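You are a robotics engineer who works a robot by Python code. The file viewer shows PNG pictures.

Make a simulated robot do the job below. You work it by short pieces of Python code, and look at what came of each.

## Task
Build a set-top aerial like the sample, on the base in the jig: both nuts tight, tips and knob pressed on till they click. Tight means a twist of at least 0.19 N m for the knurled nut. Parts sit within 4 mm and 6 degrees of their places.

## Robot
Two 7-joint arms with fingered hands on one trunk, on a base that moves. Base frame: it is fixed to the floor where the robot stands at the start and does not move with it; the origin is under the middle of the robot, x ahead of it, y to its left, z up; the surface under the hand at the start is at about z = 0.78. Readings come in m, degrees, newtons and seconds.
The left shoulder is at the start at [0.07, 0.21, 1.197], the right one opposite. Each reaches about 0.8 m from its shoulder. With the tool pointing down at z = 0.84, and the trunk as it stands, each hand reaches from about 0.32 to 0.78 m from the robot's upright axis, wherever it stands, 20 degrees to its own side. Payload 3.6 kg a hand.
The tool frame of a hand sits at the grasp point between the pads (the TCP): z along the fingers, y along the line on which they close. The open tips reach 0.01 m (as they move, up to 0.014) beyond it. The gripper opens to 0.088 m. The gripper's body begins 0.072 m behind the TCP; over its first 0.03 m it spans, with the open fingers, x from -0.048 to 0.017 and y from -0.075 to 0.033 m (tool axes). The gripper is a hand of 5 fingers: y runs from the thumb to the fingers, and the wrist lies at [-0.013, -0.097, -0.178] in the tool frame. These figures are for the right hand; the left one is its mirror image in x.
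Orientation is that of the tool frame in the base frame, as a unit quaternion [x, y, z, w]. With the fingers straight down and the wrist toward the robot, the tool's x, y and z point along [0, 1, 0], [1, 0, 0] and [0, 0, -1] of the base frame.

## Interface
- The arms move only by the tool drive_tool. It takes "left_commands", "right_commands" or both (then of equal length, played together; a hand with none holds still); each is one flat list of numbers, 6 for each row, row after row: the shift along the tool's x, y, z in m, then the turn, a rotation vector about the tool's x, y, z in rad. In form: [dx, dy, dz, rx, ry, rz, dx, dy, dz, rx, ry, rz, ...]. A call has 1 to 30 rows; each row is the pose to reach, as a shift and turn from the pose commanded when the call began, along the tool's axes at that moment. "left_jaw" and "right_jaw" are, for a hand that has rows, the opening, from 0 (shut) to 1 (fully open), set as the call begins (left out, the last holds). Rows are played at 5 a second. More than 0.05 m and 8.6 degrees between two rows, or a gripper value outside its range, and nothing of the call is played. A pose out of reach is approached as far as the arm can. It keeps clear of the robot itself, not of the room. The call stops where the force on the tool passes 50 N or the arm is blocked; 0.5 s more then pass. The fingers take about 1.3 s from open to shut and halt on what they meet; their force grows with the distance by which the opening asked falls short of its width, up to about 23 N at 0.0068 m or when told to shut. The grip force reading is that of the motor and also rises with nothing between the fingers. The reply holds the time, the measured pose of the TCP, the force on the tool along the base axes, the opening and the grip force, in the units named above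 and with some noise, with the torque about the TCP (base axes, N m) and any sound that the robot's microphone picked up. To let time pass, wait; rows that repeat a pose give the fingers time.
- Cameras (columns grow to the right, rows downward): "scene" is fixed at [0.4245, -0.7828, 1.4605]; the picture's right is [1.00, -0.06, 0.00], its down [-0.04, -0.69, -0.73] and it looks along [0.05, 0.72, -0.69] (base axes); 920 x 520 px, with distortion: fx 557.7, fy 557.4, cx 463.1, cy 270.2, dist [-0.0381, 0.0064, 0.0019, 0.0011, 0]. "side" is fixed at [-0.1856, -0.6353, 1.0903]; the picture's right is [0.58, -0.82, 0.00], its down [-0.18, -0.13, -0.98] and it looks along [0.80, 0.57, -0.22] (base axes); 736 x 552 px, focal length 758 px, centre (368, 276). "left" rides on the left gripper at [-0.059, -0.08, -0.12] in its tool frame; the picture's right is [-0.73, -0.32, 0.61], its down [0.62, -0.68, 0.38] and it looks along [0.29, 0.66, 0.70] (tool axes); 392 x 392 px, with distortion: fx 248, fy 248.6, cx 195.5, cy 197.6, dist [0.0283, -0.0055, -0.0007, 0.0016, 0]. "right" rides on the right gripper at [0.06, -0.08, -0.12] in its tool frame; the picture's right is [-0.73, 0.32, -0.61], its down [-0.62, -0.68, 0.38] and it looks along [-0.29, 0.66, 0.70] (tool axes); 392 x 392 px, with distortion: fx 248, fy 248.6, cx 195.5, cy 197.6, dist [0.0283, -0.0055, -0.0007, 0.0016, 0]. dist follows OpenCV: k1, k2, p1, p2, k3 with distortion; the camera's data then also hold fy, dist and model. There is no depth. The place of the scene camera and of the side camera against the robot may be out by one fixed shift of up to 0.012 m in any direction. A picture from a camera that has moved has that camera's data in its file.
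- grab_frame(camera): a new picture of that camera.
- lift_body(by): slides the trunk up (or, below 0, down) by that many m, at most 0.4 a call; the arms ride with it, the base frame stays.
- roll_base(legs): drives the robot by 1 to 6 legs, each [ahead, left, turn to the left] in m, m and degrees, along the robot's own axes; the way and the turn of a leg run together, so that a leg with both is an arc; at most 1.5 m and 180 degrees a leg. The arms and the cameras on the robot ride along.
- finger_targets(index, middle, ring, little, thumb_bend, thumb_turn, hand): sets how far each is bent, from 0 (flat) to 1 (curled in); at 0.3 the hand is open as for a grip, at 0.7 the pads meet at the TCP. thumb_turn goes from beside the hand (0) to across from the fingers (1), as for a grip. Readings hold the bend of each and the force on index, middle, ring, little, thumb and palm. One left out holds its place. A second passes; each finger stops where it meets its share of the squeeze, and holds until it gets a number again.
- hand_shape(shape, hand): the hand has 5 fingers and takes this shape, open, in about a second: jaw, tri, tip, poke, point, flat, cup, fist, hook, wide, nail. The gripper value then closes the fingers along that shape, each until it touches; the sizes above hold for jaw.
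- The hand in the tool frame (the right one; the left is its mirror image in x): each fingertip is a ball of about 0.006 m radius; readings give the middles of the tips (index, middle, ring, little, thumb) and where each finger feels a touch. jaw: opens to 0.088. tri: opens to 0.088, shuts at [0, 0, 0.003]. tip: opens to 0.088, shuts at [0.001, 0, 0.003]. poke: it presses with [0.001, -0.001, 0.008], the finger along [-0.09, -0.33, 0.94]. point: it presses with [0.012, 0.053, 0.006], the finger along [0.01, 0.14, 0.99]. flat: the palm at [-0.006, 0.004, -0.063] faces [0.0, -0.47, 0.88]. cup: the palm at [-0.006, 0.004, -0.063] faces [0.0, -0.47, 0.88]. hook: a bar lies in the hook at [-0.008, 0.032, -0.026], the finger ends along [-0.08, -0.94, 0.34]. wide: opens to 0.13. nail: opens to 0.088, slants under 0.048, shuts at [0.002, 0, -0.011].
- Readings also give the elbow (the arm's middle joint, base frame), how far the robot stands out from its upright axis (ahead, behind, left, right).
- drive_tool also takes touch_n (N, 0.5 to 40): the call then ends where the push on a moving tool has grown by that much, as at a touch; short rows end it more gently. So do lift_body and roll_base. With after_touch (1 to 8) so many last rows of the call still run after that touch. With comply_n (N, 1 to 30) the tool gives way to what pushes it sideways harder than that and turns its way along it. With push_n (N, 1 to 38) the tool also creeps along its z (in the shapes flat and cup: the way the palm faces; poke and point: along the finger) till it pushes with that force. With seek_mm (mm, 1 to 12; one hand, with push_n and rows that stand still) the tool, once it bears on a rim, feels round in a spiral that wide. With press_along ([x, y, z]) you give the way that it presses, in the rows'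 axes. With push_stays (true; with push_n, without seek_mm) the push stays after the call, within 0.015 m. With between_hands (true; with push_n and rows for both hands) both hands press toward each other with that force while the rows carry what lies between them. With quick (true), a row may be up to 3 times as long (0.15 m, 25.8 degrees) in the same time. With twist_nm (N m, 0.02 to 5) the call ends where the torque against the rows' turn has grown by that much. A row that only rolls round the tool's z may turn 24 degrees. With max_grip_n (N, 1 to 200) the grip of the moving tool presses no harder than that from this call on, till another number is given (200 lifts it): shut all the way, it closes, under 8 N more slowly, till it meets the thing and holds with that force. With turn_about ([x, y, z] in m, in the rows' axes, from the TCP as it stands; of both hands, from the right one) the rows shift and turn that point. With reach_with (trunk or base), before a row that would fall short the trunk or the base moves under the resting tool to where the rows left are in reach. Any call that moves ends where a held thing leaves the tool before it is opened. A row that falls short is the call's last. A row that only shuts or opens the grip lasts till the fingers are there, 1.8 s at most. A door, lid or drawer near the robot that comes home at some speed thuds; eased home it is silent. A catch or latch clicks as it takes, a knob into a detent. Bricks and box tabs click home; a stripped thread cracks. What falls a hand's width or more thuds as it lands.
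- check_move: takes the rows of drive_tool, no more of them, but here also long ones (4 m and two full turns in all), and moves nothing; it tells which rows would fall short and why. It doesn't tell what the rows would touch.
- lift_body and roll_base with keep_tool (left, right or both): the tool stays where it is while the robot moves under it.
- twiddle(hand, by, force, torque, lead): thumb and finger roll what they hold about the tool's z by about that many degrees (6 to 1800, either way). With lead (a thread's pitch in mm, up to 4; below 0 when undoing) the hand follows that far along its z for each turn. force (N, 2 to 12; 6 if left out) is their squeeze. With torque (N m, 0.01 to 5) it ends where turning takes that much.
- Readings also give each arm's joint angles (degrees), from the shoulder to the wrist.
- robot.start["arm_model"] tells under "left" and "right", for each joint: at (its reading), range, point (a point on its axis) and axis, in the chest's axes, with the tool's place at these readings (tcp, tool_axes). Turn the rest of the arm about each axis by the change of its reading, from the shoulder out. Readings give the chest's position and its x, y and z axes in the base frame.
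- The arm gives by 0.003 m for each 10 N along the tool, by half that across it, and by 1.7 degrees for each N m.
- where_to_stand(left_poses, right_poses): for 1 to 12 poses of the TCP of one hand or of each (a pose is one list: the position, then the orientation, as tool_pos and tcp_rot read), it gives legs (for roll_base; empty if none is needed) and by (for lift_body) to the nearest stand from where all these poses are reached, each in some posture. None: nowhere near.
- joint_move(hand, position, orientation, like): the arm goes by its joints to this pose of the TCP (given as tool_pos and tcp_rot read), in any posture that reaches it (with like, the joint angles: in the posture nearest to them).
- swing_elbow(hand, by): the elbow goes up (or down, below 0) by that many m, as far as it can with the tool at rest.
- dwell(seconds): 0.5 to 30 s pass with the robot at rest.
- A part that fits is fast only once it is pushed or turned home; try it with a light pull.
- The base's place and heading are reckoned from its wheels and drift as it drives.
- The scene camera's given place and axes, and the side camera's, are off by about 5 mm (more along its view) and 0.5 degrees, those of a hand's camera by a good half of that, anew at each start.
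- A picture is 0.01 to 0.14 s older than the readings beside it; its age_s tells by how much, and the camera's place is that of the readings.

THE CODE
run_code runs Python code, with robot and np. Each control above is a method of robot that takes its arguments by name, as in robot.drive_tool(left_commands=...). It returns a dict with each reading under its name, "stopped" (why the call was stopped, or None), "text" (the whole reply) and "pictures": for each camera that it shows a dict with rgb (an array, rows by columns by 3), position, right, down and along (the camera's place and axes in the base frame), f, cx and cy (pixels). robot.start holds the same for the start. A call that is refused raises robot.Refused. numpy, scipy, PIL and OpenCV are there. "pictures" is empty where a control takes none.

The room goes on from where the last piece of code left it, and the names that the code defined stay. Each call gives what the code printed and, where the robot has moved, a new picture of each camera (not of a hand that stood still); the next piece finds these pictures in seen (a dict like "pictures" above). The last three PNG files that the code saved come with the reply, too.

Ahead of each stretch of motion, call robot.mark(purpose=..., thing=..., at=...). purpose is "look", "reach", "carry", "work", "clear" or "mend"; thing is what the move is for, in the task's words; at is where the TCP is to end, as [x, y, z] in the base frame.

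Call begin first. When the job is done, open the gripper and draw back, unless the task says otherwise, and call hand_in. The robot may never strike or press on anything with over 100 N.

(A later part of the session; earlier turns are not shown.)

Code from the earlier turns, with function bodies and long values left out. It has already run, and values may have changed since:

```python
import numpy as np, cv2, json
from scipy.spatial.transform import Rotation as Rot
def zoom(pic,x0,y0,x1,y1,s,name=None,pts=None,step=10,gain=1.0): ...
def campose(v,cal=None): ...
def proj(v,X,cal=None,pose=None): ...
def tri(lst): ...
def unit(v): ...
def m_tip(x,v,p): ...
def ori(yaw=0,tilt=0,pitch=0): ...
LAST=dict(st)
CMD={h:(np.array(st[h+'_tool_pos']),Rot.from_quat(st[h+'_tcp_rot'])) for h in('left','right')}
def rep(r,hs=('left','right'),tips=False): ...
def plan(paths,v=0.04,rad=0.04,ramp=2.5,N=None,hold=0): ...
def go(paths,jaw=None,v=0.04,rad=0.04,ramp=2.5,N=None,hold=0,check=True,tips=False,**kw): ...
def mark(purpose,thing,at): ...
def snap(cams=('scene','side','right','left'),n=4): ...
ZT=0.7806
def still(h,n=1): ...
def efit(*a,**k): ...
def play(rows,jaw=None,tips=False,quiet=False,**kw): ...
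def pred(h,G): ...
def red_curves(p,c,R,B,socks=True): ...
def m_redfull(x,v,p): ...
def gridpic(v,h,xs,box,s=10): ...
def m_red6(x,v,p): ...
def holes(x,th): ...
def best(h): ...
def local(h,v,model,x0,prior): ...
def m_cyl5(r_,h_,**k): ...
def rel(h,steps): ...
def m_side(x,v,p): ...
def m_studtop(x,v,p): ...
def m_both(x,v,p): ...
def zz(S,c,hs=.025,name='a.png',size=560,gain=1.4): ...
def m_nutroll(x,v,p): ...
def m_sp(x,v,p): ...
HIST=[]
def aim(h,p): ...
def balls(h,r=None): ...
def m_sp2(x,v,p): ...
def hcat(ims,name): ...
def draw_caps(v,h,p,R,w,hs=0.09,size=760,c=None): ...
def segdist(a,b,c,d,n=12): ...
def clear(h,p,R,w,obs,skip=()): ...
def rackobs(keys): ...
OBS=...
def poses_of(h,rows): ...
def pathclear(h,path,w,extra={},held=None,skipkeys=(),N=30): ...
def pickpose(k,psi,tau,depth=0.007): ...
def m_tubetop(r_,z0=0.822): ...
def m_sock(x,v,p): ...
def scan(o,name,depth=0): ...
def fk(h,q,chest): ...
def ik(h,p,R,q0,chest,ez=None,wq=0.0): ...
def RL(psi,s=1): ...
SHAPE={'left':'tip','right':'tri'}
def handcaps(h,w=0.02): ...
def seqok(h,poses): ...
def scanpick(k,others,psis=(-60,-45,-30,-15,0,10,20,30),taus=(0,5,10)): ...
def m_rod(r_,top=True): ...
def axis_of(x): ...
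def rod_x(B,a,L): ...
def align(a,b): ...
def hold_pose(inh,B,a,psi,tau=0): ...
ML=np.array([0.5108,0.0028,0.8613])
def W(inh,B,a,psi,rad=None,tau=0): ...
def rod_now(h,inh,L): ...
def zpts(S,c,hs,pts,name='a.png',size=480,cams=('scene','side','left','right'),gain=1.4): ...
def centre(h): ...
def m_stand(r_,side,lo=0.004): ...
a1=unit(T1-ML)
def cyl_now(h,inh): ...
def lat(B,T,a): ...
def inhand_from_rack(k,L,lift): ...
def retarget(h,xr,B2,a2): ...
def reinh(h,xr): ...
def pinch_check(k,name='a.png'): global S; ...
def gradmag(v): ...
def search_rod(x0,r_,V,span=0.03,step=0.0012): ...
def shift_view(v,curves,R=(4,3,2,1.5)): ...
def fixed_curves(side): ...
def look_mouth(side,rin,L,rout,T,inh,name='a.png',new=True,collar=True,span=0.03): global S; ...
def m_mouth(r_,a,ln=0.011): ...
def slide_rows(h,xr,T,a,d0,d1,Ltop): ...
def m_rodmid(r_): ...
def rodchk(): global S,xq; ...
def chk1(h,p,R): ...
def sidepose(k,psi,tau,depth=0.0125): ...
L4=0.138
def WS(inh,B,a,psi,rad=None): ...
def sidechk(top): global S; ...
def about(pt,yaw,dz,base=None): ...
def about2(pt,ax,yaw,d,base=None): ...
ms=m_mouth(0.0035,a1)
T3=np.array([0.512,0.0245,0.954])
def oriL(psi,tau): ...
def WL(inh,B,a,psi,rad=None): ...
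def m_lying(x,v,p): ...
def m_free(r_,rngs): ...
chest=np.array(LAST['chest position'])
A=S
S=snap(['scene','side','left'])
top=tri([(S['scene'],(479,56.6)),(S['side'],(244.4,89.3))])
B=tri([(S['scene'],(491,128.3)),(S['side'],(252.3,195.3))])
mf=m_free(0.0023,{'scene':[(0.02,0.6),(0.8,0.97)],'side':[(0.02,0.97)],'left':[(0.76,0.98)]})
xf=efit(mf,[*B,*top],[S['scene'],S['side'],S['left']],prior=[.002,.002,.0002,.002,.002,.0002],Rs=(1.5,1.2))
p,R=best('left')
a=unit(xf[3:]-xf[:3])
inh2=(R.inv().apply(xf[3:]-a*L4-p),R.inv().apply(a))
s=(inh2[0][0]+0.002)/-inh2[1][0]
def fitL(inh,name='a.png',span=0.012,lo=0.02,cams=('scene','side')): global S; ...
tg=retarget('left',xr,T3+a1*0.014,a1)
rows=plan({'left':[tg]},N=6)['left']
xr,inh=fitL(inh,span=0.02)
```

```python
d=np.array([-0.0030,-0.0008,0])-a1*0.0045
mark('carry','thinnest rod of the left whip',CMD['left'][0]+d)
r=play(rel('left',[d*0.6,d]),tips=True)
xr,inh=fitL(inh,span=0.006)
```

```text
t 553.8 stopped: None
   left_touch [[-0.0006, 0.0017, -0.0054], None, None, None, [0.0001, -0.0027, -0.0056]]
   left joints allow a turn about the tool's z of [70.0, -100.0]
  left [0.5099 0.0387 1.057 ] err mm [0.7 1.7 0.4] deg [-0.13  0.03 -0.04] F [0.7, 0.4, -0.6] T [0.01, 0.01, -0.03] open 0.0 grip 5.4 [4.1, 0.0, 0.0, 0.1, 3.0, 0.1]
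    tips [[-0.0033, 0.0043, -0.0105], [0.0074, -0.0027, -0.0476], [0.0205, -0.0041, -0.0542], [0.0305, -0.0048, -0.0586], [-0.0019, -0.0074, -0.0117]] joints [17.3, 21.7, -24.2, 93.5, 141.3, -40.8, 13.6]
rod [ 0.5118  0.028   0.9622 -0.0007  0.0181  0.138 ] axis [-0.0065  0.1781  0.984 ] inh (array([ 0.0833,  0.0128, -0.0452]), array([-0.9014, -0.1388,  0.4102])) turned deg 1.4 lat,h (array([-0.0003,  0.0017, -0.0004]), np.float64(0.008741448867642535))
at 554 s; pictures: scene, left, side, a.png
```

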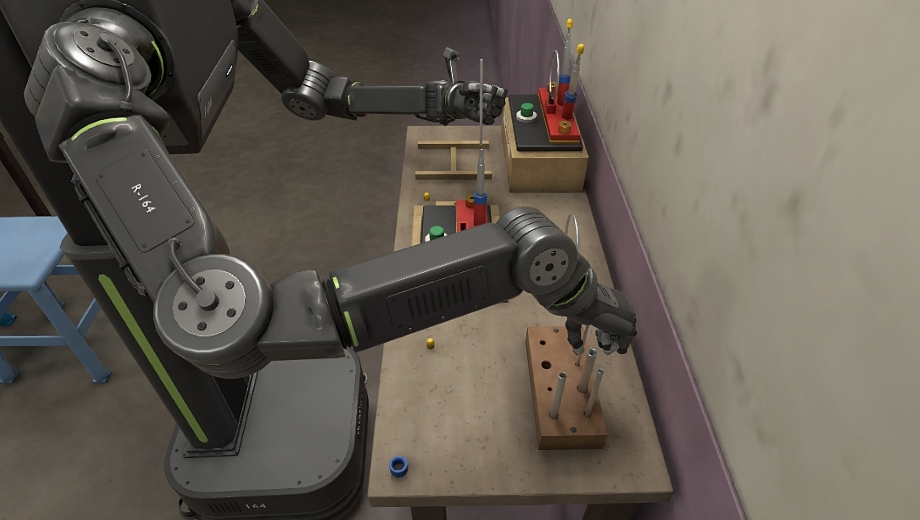

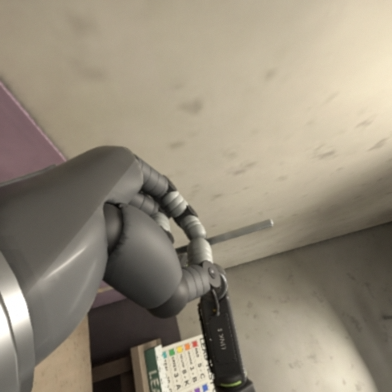

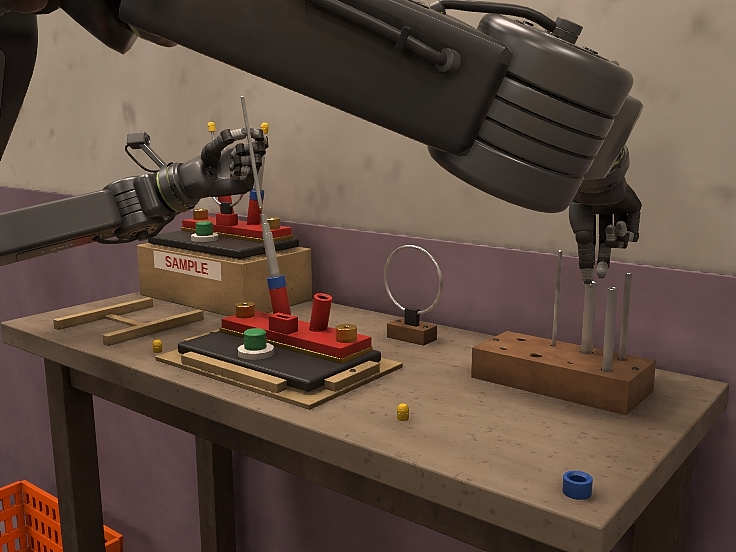

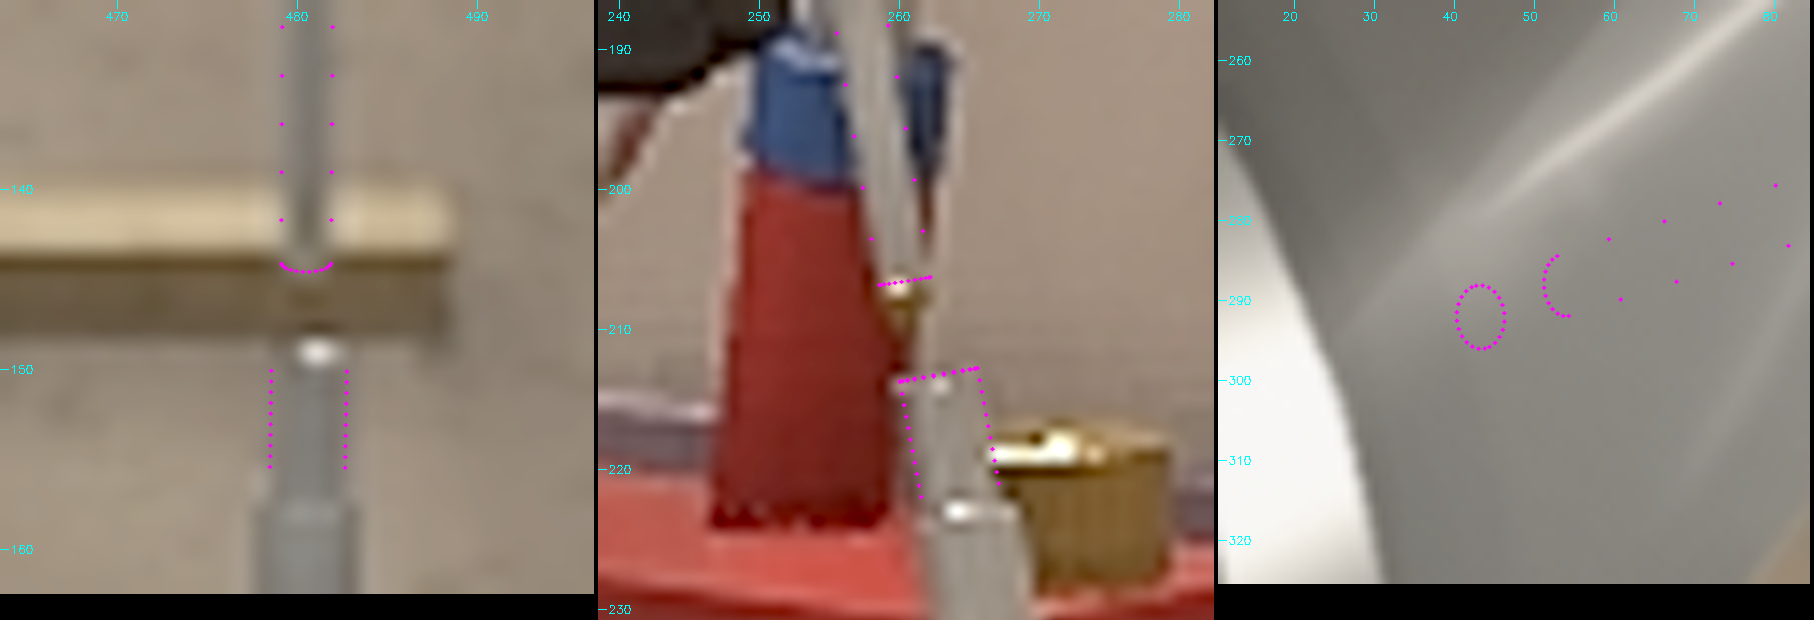

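```python
l=np.array([0.0003,-0.0024,0.0004])
st_=[l*0.8-a1*0.0005,l-a1*0.002]+[l-a1*d for d in (0.0045,0.007,0.0095,0.012,0.0145)]
mark('work','thinnest rod of the left whip',CMD['left'][0]+st_[-1])
r=play(rel('left',st_),tips=True,touch_n=2)
xr,inh=fitL(inh,span=0.006,lo=0.08)
```

```text
t 555.8 stopped: None
   left_touch [[-0.0019, 0.0015, -0.0056], None, None, None, [-0.0015, -0.0029, -0.0059]]
   left joints allow a turn about the tool's z of [60.0, -100.0]
  left [0.5109 0.0331 1.0428] err mm [ 1.5  1.6 -0. ] deg [-0.13  0.03 -0.04] F [0.5, 0.1, 0.0] T [-0.02, 0.0, -0.02] open 0.0 grip 5.0 [4.0, 0.1, 0.0, 0.0, 3.6, 0.0]
    tips [[-0.0041, 0.0035, -0.0108], [0.0074, -0.0027, -0.0476], [0.0205, -0.0041, -0.0542], [0.0305, -0.0048, -0.0586], [-0.0019, -0.0074, -0.0117]] joints [16.6, 20.1, -24.1, 91.4, 141.0, -42.4, 11.6]
rod [ 0.5117  0.0238  0.9474 -0.0018  0.0167  0.138 ] axis [-0.0174  0.1652  0.9861] inh (array([ 0.0828,  0.0117, -0.0466]), array([-0.894 , -0.1443,  0.4242])) turned deg 1.0 lat,h (array([-0.0002,  0.0007, -0.0002]), np.float64(-0.006587745488386253))
at 556 s; pictures: scene, left, side, a.png
```

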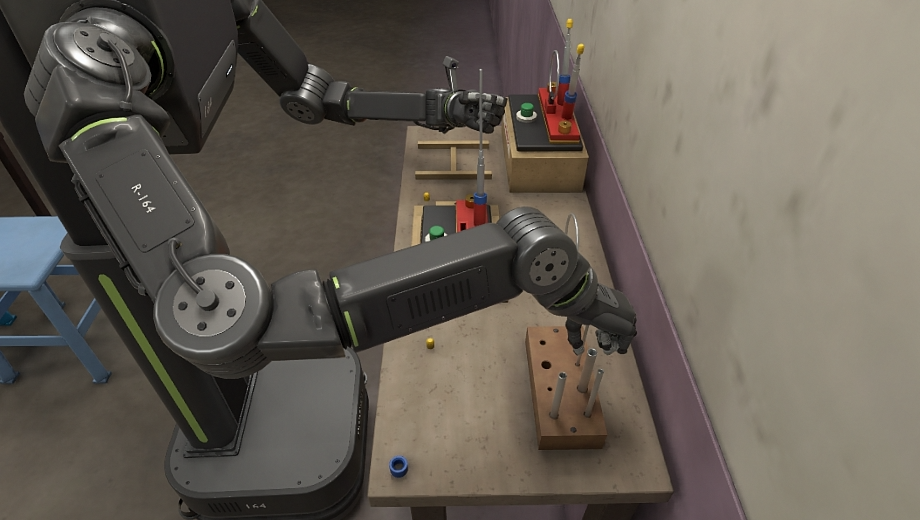

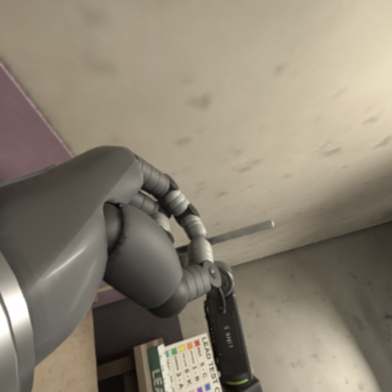

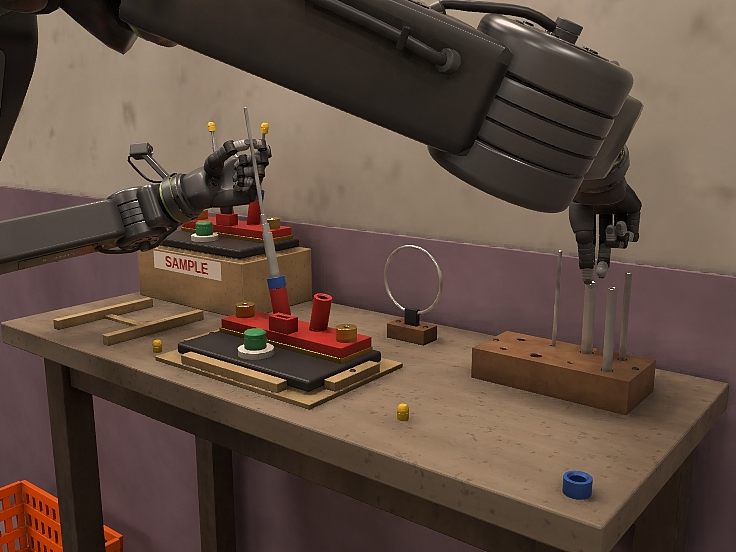

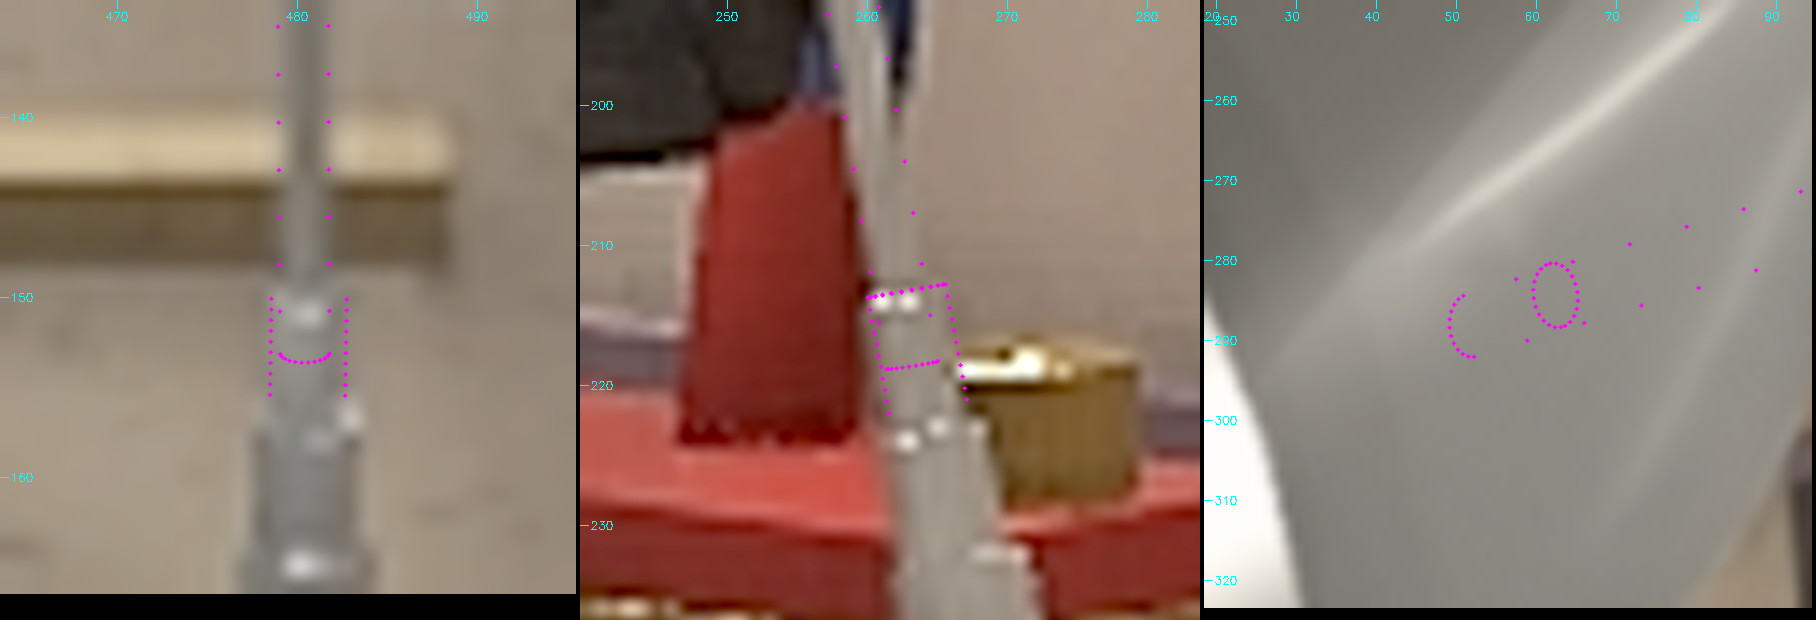

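```python
rows=slide_rows('left',xr,T3,a1,0.0066,0.080,L4); print(len(rows['left']))
c=robot.check_move(left_commands=[float(x) for x in rows['left'].ravel()]); print(c['text'][:100]); assert 'every row' in c['text']
pe,Re=poses_of('left',rows['left'])[-1]; print(pe)
mark('work','thinnest rod of the left whip',pe)
r=play(rows,tips=True,touch_n=3)
S=snap(['scene','side','left']); HIST.append(S)
zpts(S,T3+a1*0.015,0.055,lambda v,p:ms(T3,v,p),cams=('scene','side'),size=800)
```

```text
20
every row is in reach
left fingertips at the last pose, as now bent (base frame): [[0.519, 0.03, 0.9
[0.5114 0.0194 0.9692]
t 560.0 stopped: None
   left_touch [[-0.0017, 0.001, -0.0065], None, None, None, [-0.0006, -0.0038, -0.0058]]
   left joints allow a turn about the tool's z of [40.0, -90.0]
  left [0.5109 0.0195 0.9691] err mm [-0.5  0.1 -0.1] deg [0.22 0.13 0.25] F [0.0, -0.8, 1.0] T [0.0, -0.01, 0.0] open 0.0 grip 5.2 [3.9, 0.0, 0.1, 0.0, 3.6, 0.0]
    tips [[-0.0041, 0.0035, -0.0108], [0.0074, -0.0027, -0.0476], [0.0205, -0.0041, -0.0542], [0.0305, -0.0048, -0.0586], [-0.0019, -0.0074, -0.0117]] joints [14.3, 10.3, -19.4, 75.8, 139.0, -54.5, 3.4]
at 560 s; pictures: scene, left, side, a.png
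```

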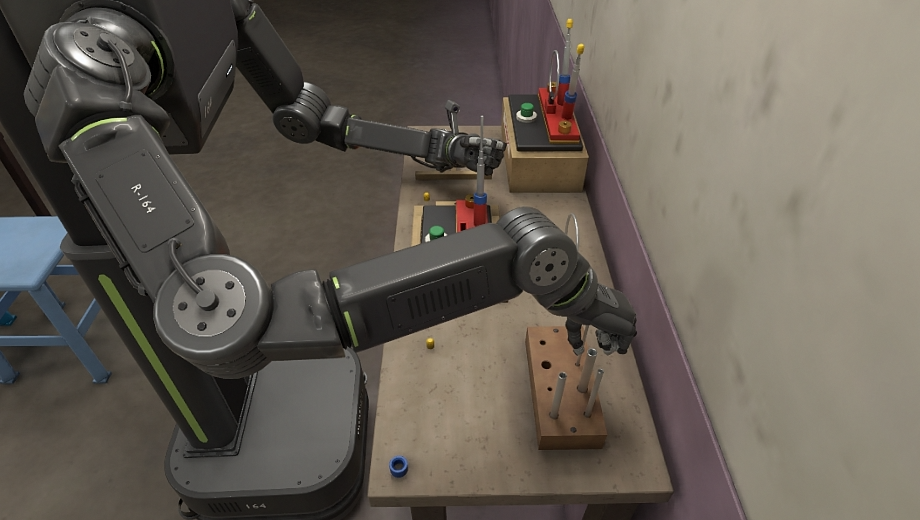

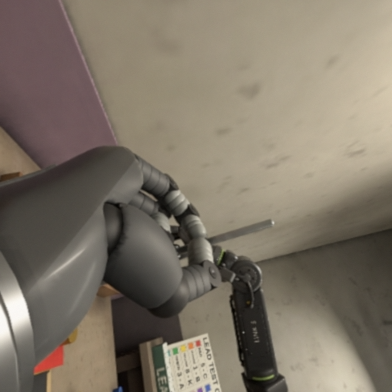

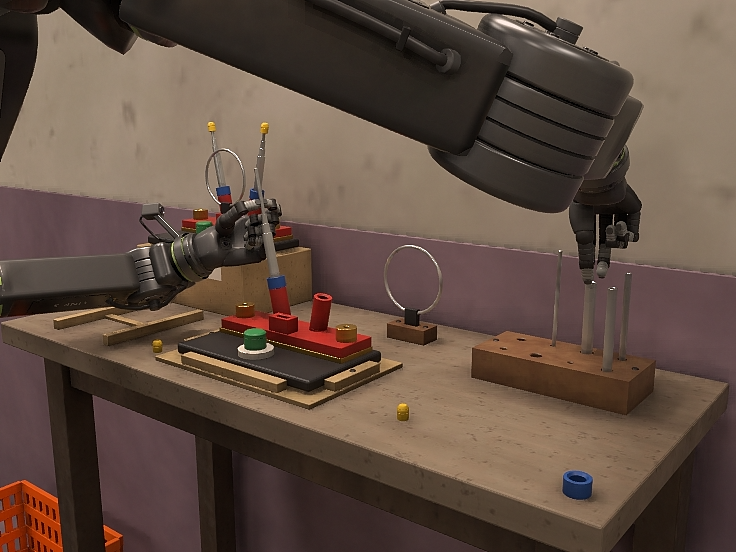

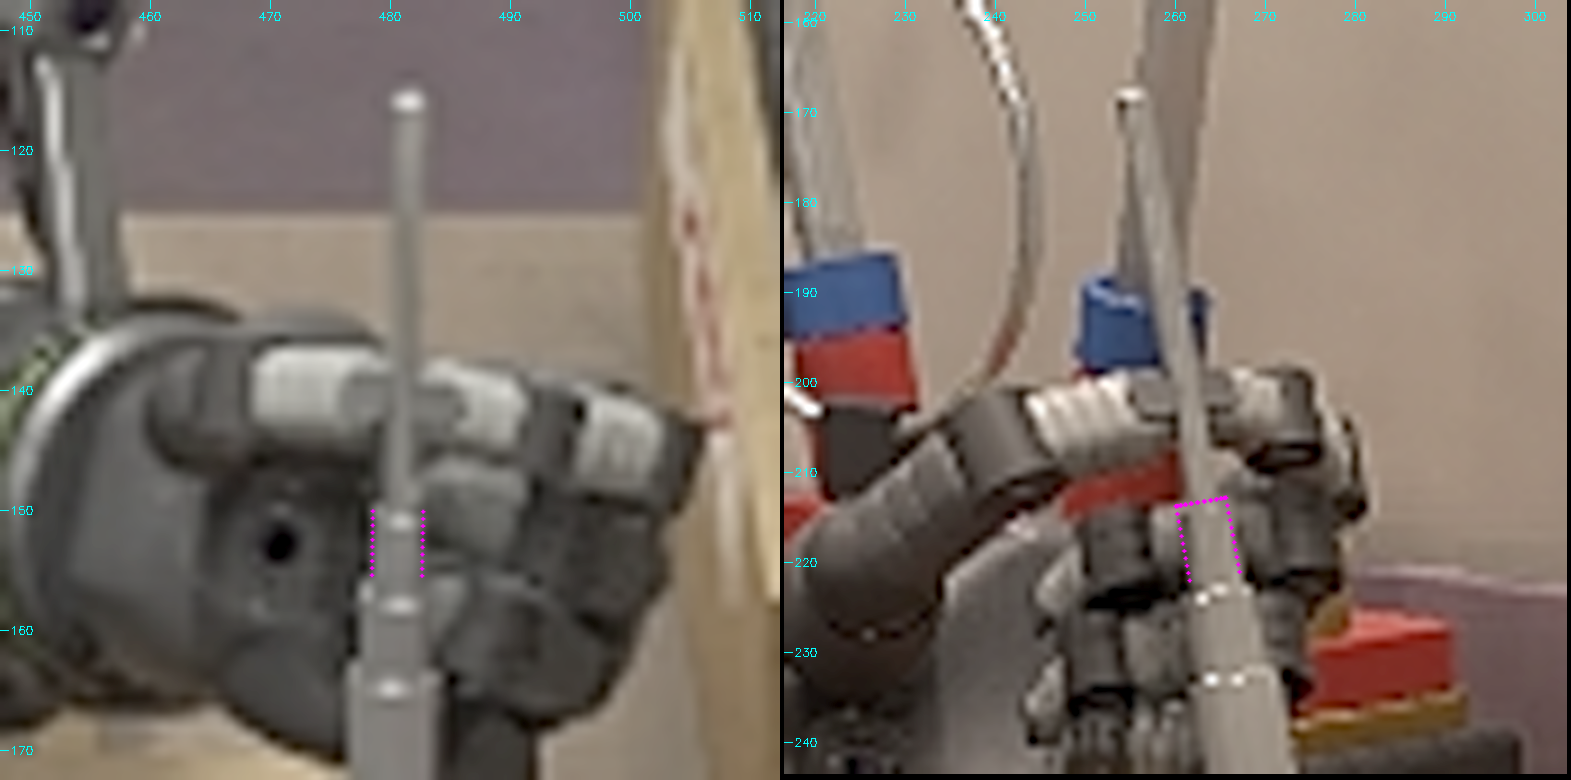

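```python
mark('clear','thinnest rod of the left whip',CMD['left'][0])
r=play(still('left',2),jaw={'left':0.009},tips=True)
S=snap(['scene','side','left']); HIST.append(S)
zpts(S,T3+a1*0.015,0.055,lambda v,p:ms(T3,v,p)+[np.array([T3+a1*0.021])],cams=('scene','side'),size=800)
```

```text
t 561.6 stopped: None
   left_mean force [0.04, -0.14, -0.1]
   right_mean force [-0.05, -0.21, 0.08]
   left joints allow a turn about the tool's z of [40.0, -90.0]
  left [0.5109 0.0195 0.969 ] err mm [-0.5  0.1 -0.2] deg [0.26 0.16 0.17] F [-0.4, 0.3, 0.7] T [0.02, 0.0, 0.02] open 0.0095 grip 0.0 [0.0, 0.0, 0.1, 0.1, 0.1, 0.0]
    tips [[-0.003, 0.0108, -0.0116], [0.0064, -0.002, -0.0404], [0.0208, -0.0048, -0.0471], [0.0307, -0.0058, -0.0531], [-0.0023, -0.0107, -0.0123]] joints [14.3, 10.3, -19.4, 75.8, 138.9, -54.5, 3.4]
at 562 s; pictures: scene, left, side, a.png
```

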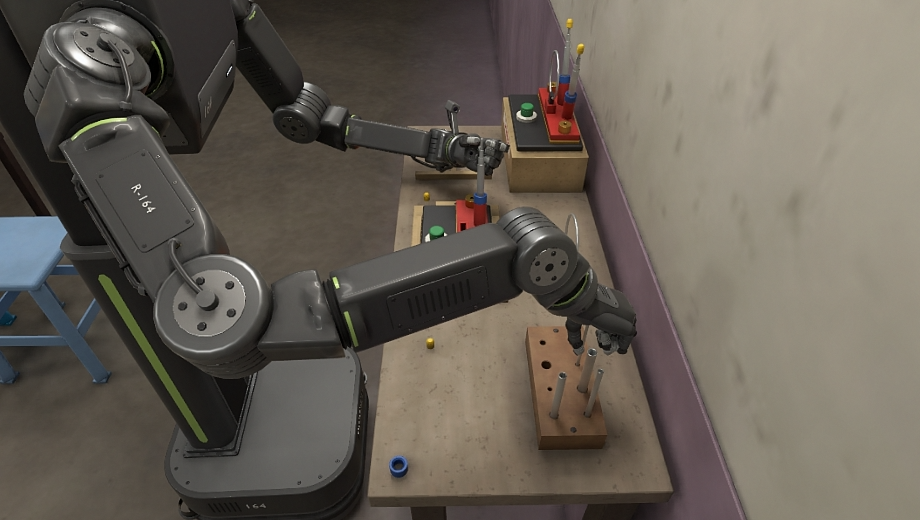

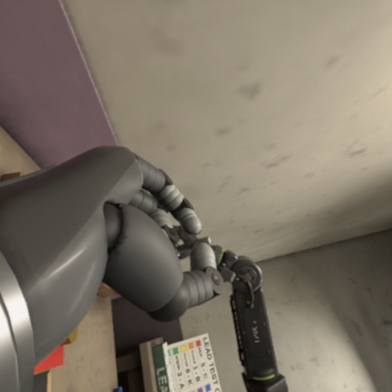

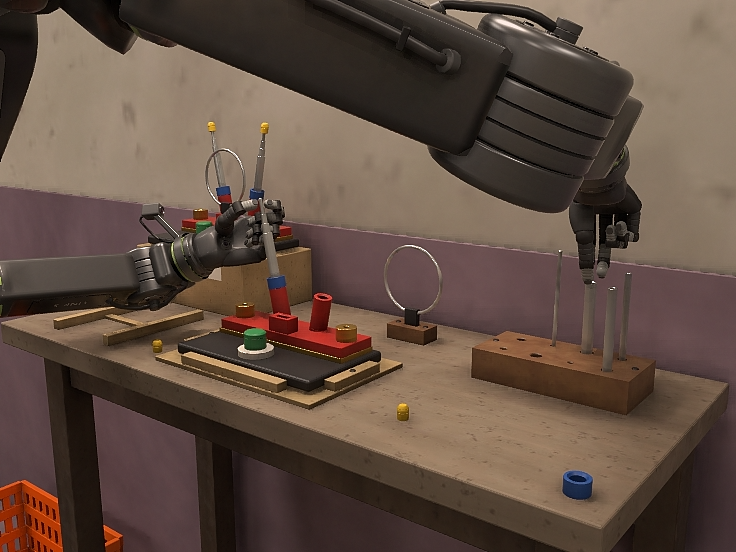

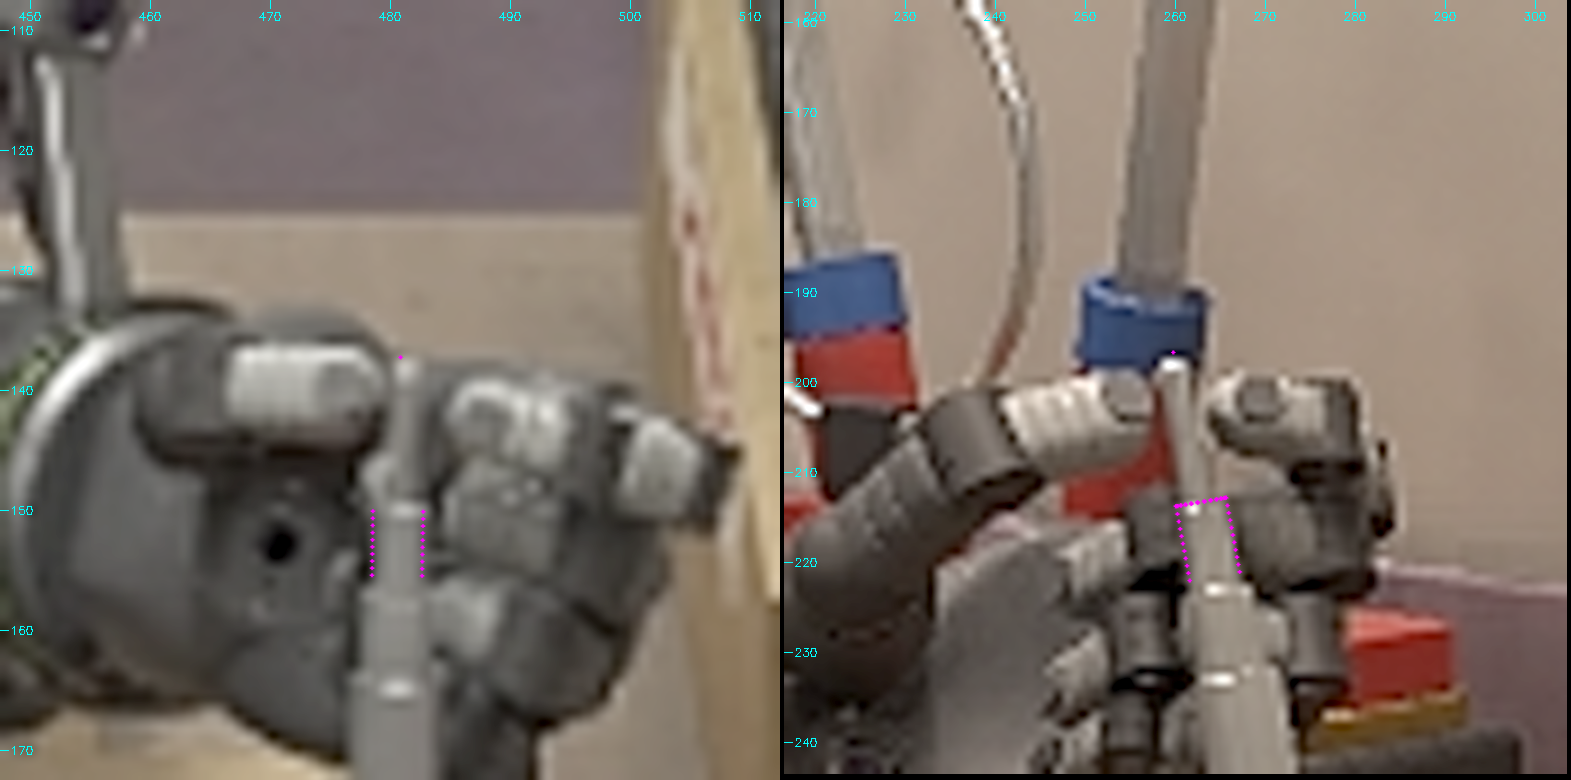

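```python
T4=T3+a1*0.020
OBS['rodL']=(tuple(ML),tuple(T4),0.0062)
pl0,Rl0=CMD['left']; zl=Rl0.apply([0,0,1]); print(zl)
Rt=ori(-5)
back=pl0-zl*0.035
mid=Rl0*Rot.from_rotvec((Rl0.inv()*Rt).as_rotvec()*0.5)
path=[(back,Rl0,0.02),((0.46,0.11,0.93),mid,0.08),((0.4155,0.1245,0.835),Rt)]
rows=plan({'left':path},v=0.04)['left']; print(len(rows),robot.check_move(left_commands=[float(x) for x in rows.ravel()])['text'].split('\n')[0][:200])
pathclear('left',path,0.016)
q=np.array(LAST['left_joint angles'])
for j,(pp,RR) in enumerate(poses_of('left',rows)):
    q=ik('left',pp,RR,q,chest)[0]
    if j%3==0 or j==len(rows)-1: print('   ',j,q.round(0),pp.round(3),'wrist',(pp+RR.apply([0.013,-0.097,-0.178])).round(3))
```

```text
[-0.2116 -0.7708  0.6009]
22 every row is in reach
clear mm [(np.float64(0.3), 3, 'rodL', 0), (np.float64(72.6), 2, 'nutL', 29)]
    0 [ 14.   5. -11.  73. 130. -61.   7.] [0.513 0.025 0.965] wrist [0.456 0.187 0.855]
    3 [ 13.  15. -13.  78. 125. -59.   8.] [0.506 0.061 0.944] wrist [0.453 0.244 0.874]
    6 [ 11.  27. -17.  92. 113. -52.  15.] [0.487 0.081 0.938] wrist [0.436 0.277 0.93 ]
    9 [ 12.  42. -24. 105.  98. -45.  26.] [0.468 0.101 0.932] wrist [0.414 0.289 0.985]
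    12 [ 20.  55. -38. 115.  76. -39.  44.] [0.452 0.112 0.913] wrist [0.391 0.272 1.022]
    15 [ 37.  60. -62. 123.  46. -45.  68.] [0.438 0.117 0.883] wrist [0.365 0.232 1.034]
    18 [ 61.  55. -94. 127.  25. -60.  87.] [0.424 0.122 0.853] wrist [0.337 0.18  1.027]
    21 [  73.   47. -112.  127.   19.  -71.   96.] [0.416 0.125 0.835] wrist [0.32  0.146 1.013]
at 562 s; pictures: scene, side
```

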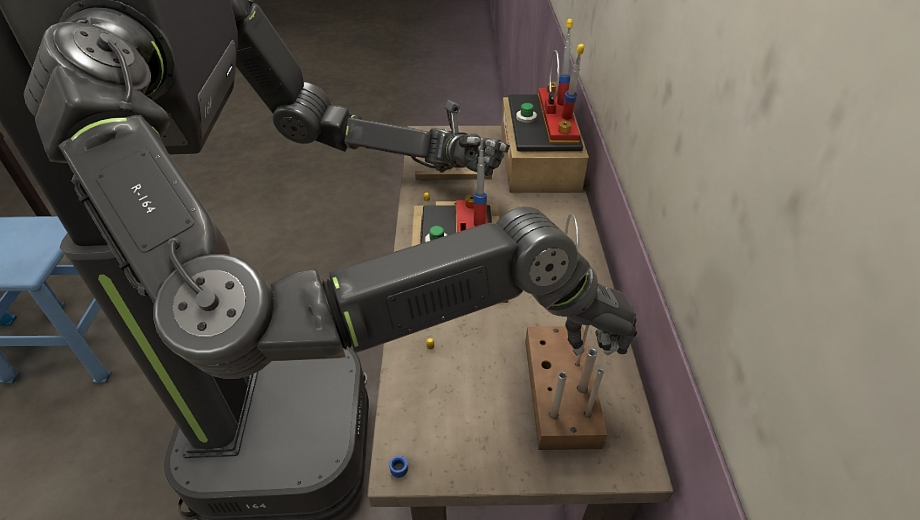

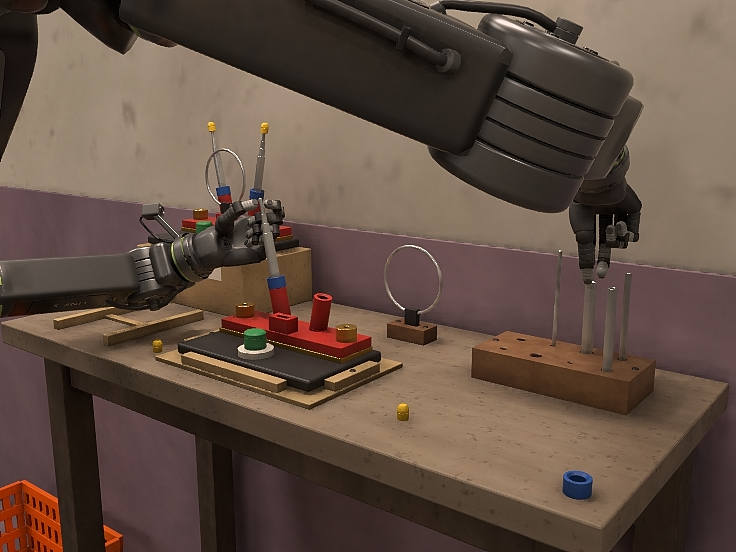

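```python
back=pl0+np.array([0.004,0.035,0.010])
path=[(back,Rl0,0.02),((0.465,0.11,0.945),mid,0.08),((0.4155,0.1245,0.835),Rt)]
pathclear('left',path,0.016)
mark('reach','left yellow tip',path[-1][0])
r=go({'left':path},jaw={'left':0.018},v=0.038,tips=True); print(r['left_elbow'])
r=robot.hand_shape(shape='tri',hand='left'); SHAPE['left']='tri'; rep(r,['left'],True)
S=snap(['scene','side','left']); HIST.append(S)
xt=efit(m_tip,[0.415,0.1236,0.006],[S['scene'],S['side'],S['left']],prior=[.002,.002,.0003]); print(xt)
zpts(S,(0.415,0.1236,0.788),0.015,lambda v,p:m_tip(xt,v,p),cams=('scene','side','left'),size=620)
m4=m_mouth(0.0023,a1,0.018); x4=efit(m4,T4,[S['scene'],S['side']],Rs=(2,1.5,1.2),prior=[.002,.002,.002]); print(T4,x4)
zpts(S,T4-a1*0.015,0.035,lambda v,p:m4(x4,v,p),cams=('scene','side'),size=700,name='b.png')
```

```text
clear mm [(np.float64(0.9), 3, 'rodL', 0), (np.float64(72.6), 2, 'nutL', 29)]
t 566.8 stopped: None
   left joints allow a turn about the tool's z of [240.0, 0.0]
  left [0.415  0.1241 0.8351] err mm [-0.5 -0.4  0.1] deg [-0.08  0.08 -0.11] F [-0.6, 0.0, 0.1] T [0.0, 0.0, -0.04] open 0.0188 grip 0.0 [0.0, 0.1, 0.1, 0.0, 0.0, 0.0]
    tips [[-0.0023, 0.0145, -0.0099], [0.0064, -0.002, -0.0404], [0.0213, -0.0058, -0.046], [0.0312, -0.0076, -0.0514], [-0.0014, -0.0158, -0.0122]] joints [26.1, 44.6, -59.0, 128.1, 12.4, -80.9, 62.7]
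[0.1848, 0.408, 0.9933]
t 567.7 stopped: None
  left [0.4151 0.1241 0.8354] err mm [-0.4 -0.4  0.4] deg [-0.08  0.08 -0.11] F [-0.8, -0.3, 0.1] T [-0.01, 0.0, 0.03] open 0.0802 grip 0.0 [0.0, 0.1, 0.0, 0.1, 0.1, 0.0]
    tips [[-0.0048, 0.0481, 0.0029], [0.0087, 0.0439, 0.0041], [0.0213, -0.0058, -0.046], [0.0312, -0.0076, -0.0514], [-0.0002, -0.0491, 0.0026]] joints [26.1, 44.6, -59.0, 128.1, 12.5, -80.9, 62.6]
[0.4163 0.1253 0.0058]
[0.5121 0.0288 0.9735] [0.5129 0.0302 0.9731]
at 568 s; pictures: scene, left, side, a.png, b.png
```

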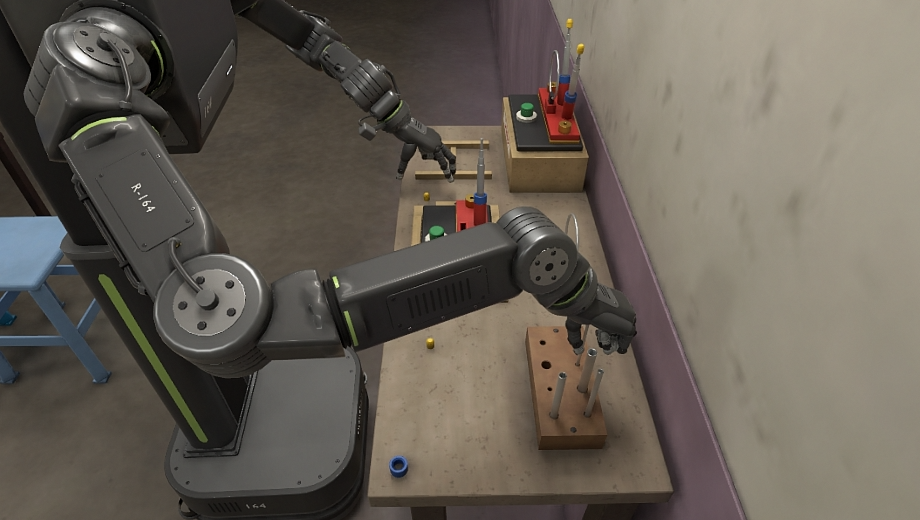

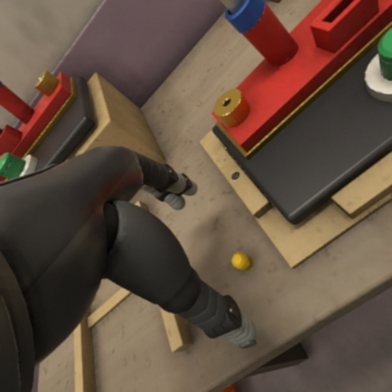

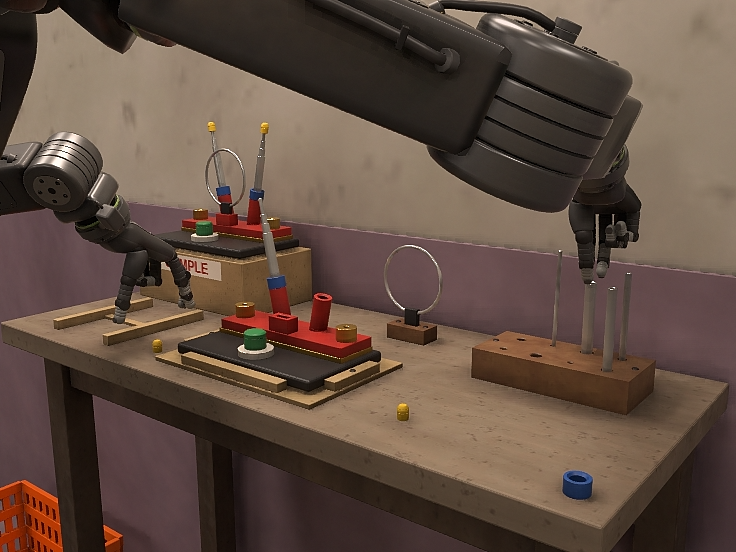

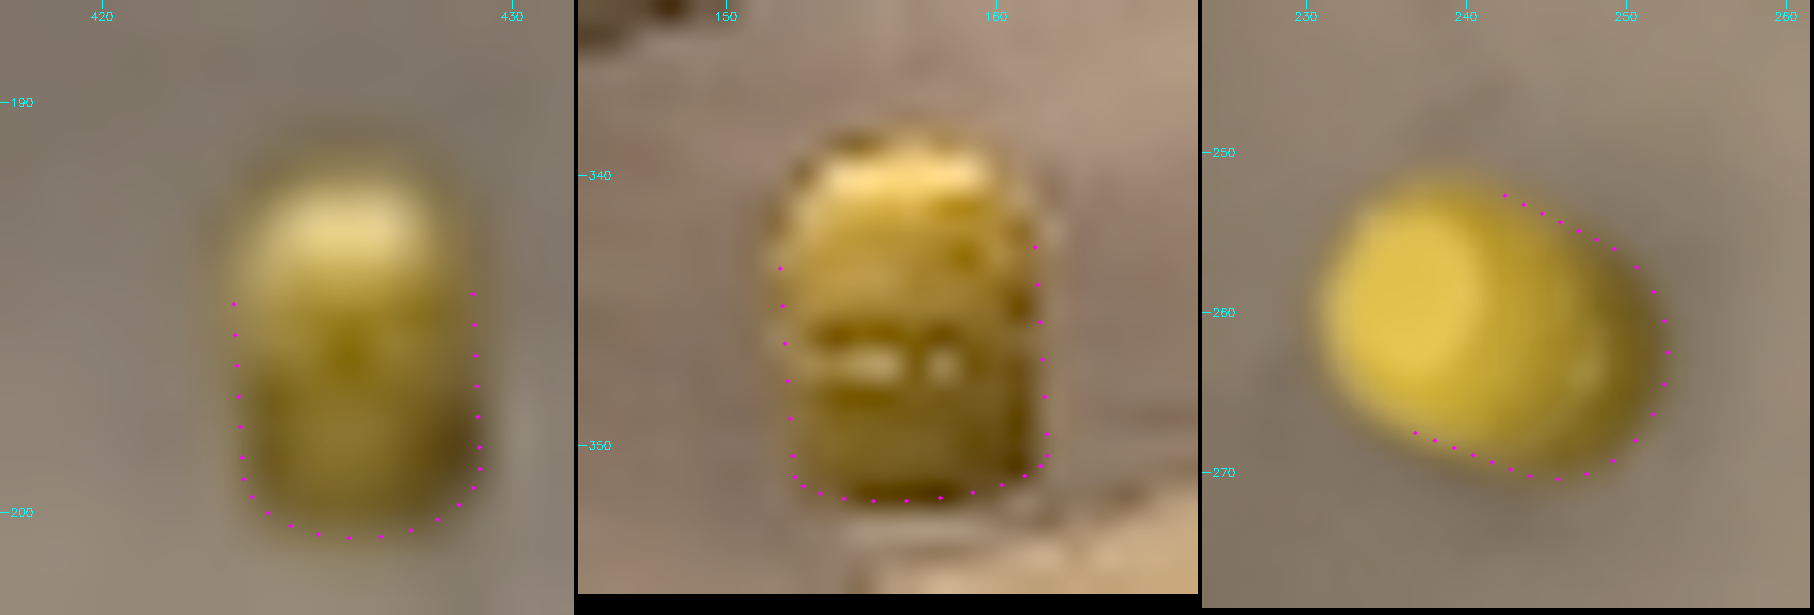

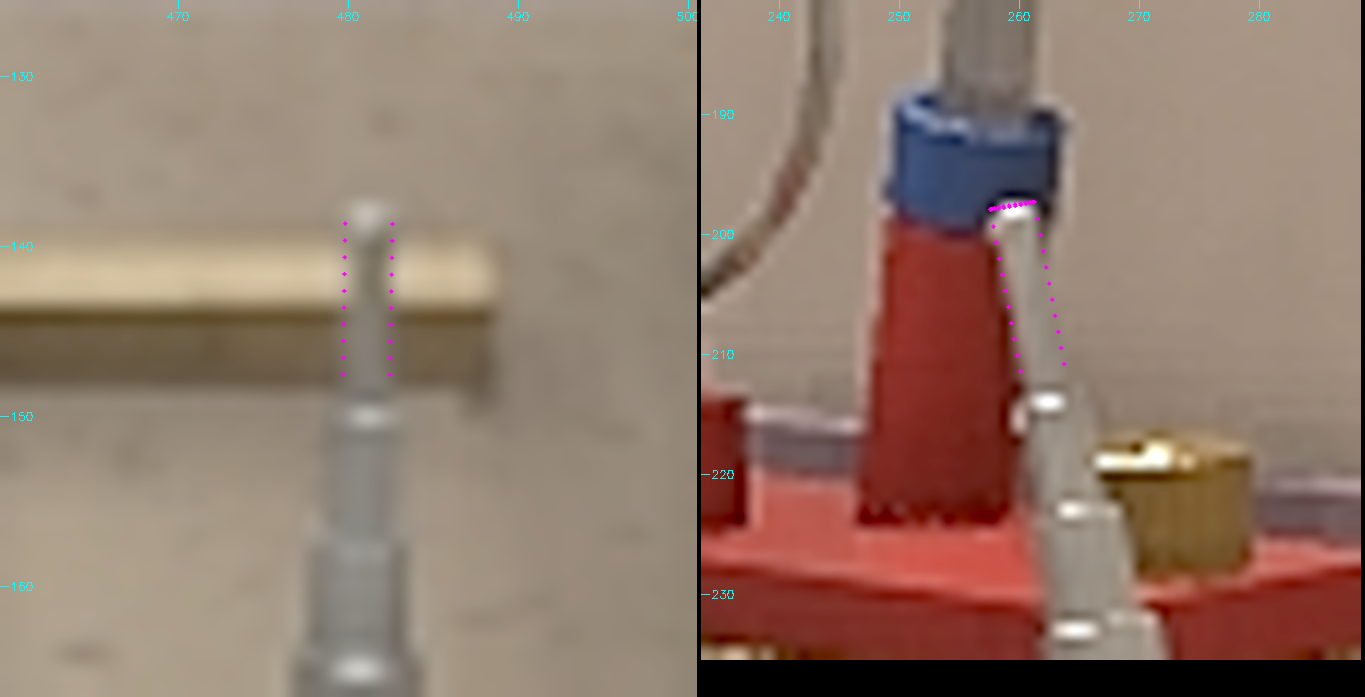

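```python
T4=np.array([0.5129,0.030,0.9731]); tipL=np.array([0.416,0.1248,ZT])
pg=np.array([tipL[0]-0.0005,tipL[1],0.7918])
inhT=(np.array([0,0.0005,0.0112]),np.array([0,0,-1.]))
for psi in (0,-10,-20,-30,-45):
    print(psi,seqok('left',[(pg,Rt),(pg+[0.01,0,0.08],Rt),W(inhT,T4+a1*0.015,a1,psi),W(inhT,T4-a1*0.012,a1,psi)])[1][:160])
mark('reach','left yellow tip',pg)
r=go({'left':[(pg+[0.0004,0.0003,0],Rt)]},jaw={'left':0.020},v=0.009,tips=True)
S=snap(['scene','side','left']); HIST.append(S)
p,R=best('left'); T=p+R.apply(np.array(LAST['left_fingertips'])[[0,1,4]]); print(centre('left'),'tip in tool',R.inv().apply(tipL-p))
zpts(S,tipL+[0,0,0.008],0.025,lambda v,p:m_tip([*tipL[:2],0.006],v,p)+[T],cams=('scene','side','left'),size=620)
```

```text
0 every row is in reach
-10 every row is in reach
-20 every row is in reach
-30 every row is in reach
-45 every row is in reach
t 569.9 stopped: None
   left joints allow a turn about the tool's z of [240.0, -10.0]
  left [0.4152 0.1261 0.7921] err mm [-0.7  1.   0.3] deg [-0.08  0.08 -0.11] F [0.0, -0.4, 0.1] T [0.02, -0.02, -0.03] open 0.0213 grip 0.0 [0.0, 0.1, 0.1, 0.0, 0.0, 0.0]
    tips [[-0.0081, 0.0159, 0.003], [0.0071, 0.0145, 0.0034], [0.0203, -0.0064, -0.0468], [0.0312, -0.0076, -0.0514], [-0.0003, -0.0176, 0.0022]] joints [23.5, 43.8, -62.0, 121.8, 7.8, -73.9, 64.2]
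[0.4144 0.1258 0.7893] tip in tool [-0.0012  0.0005  0.0113]
at 570 s; pictures: scene, left, side, a.png
```

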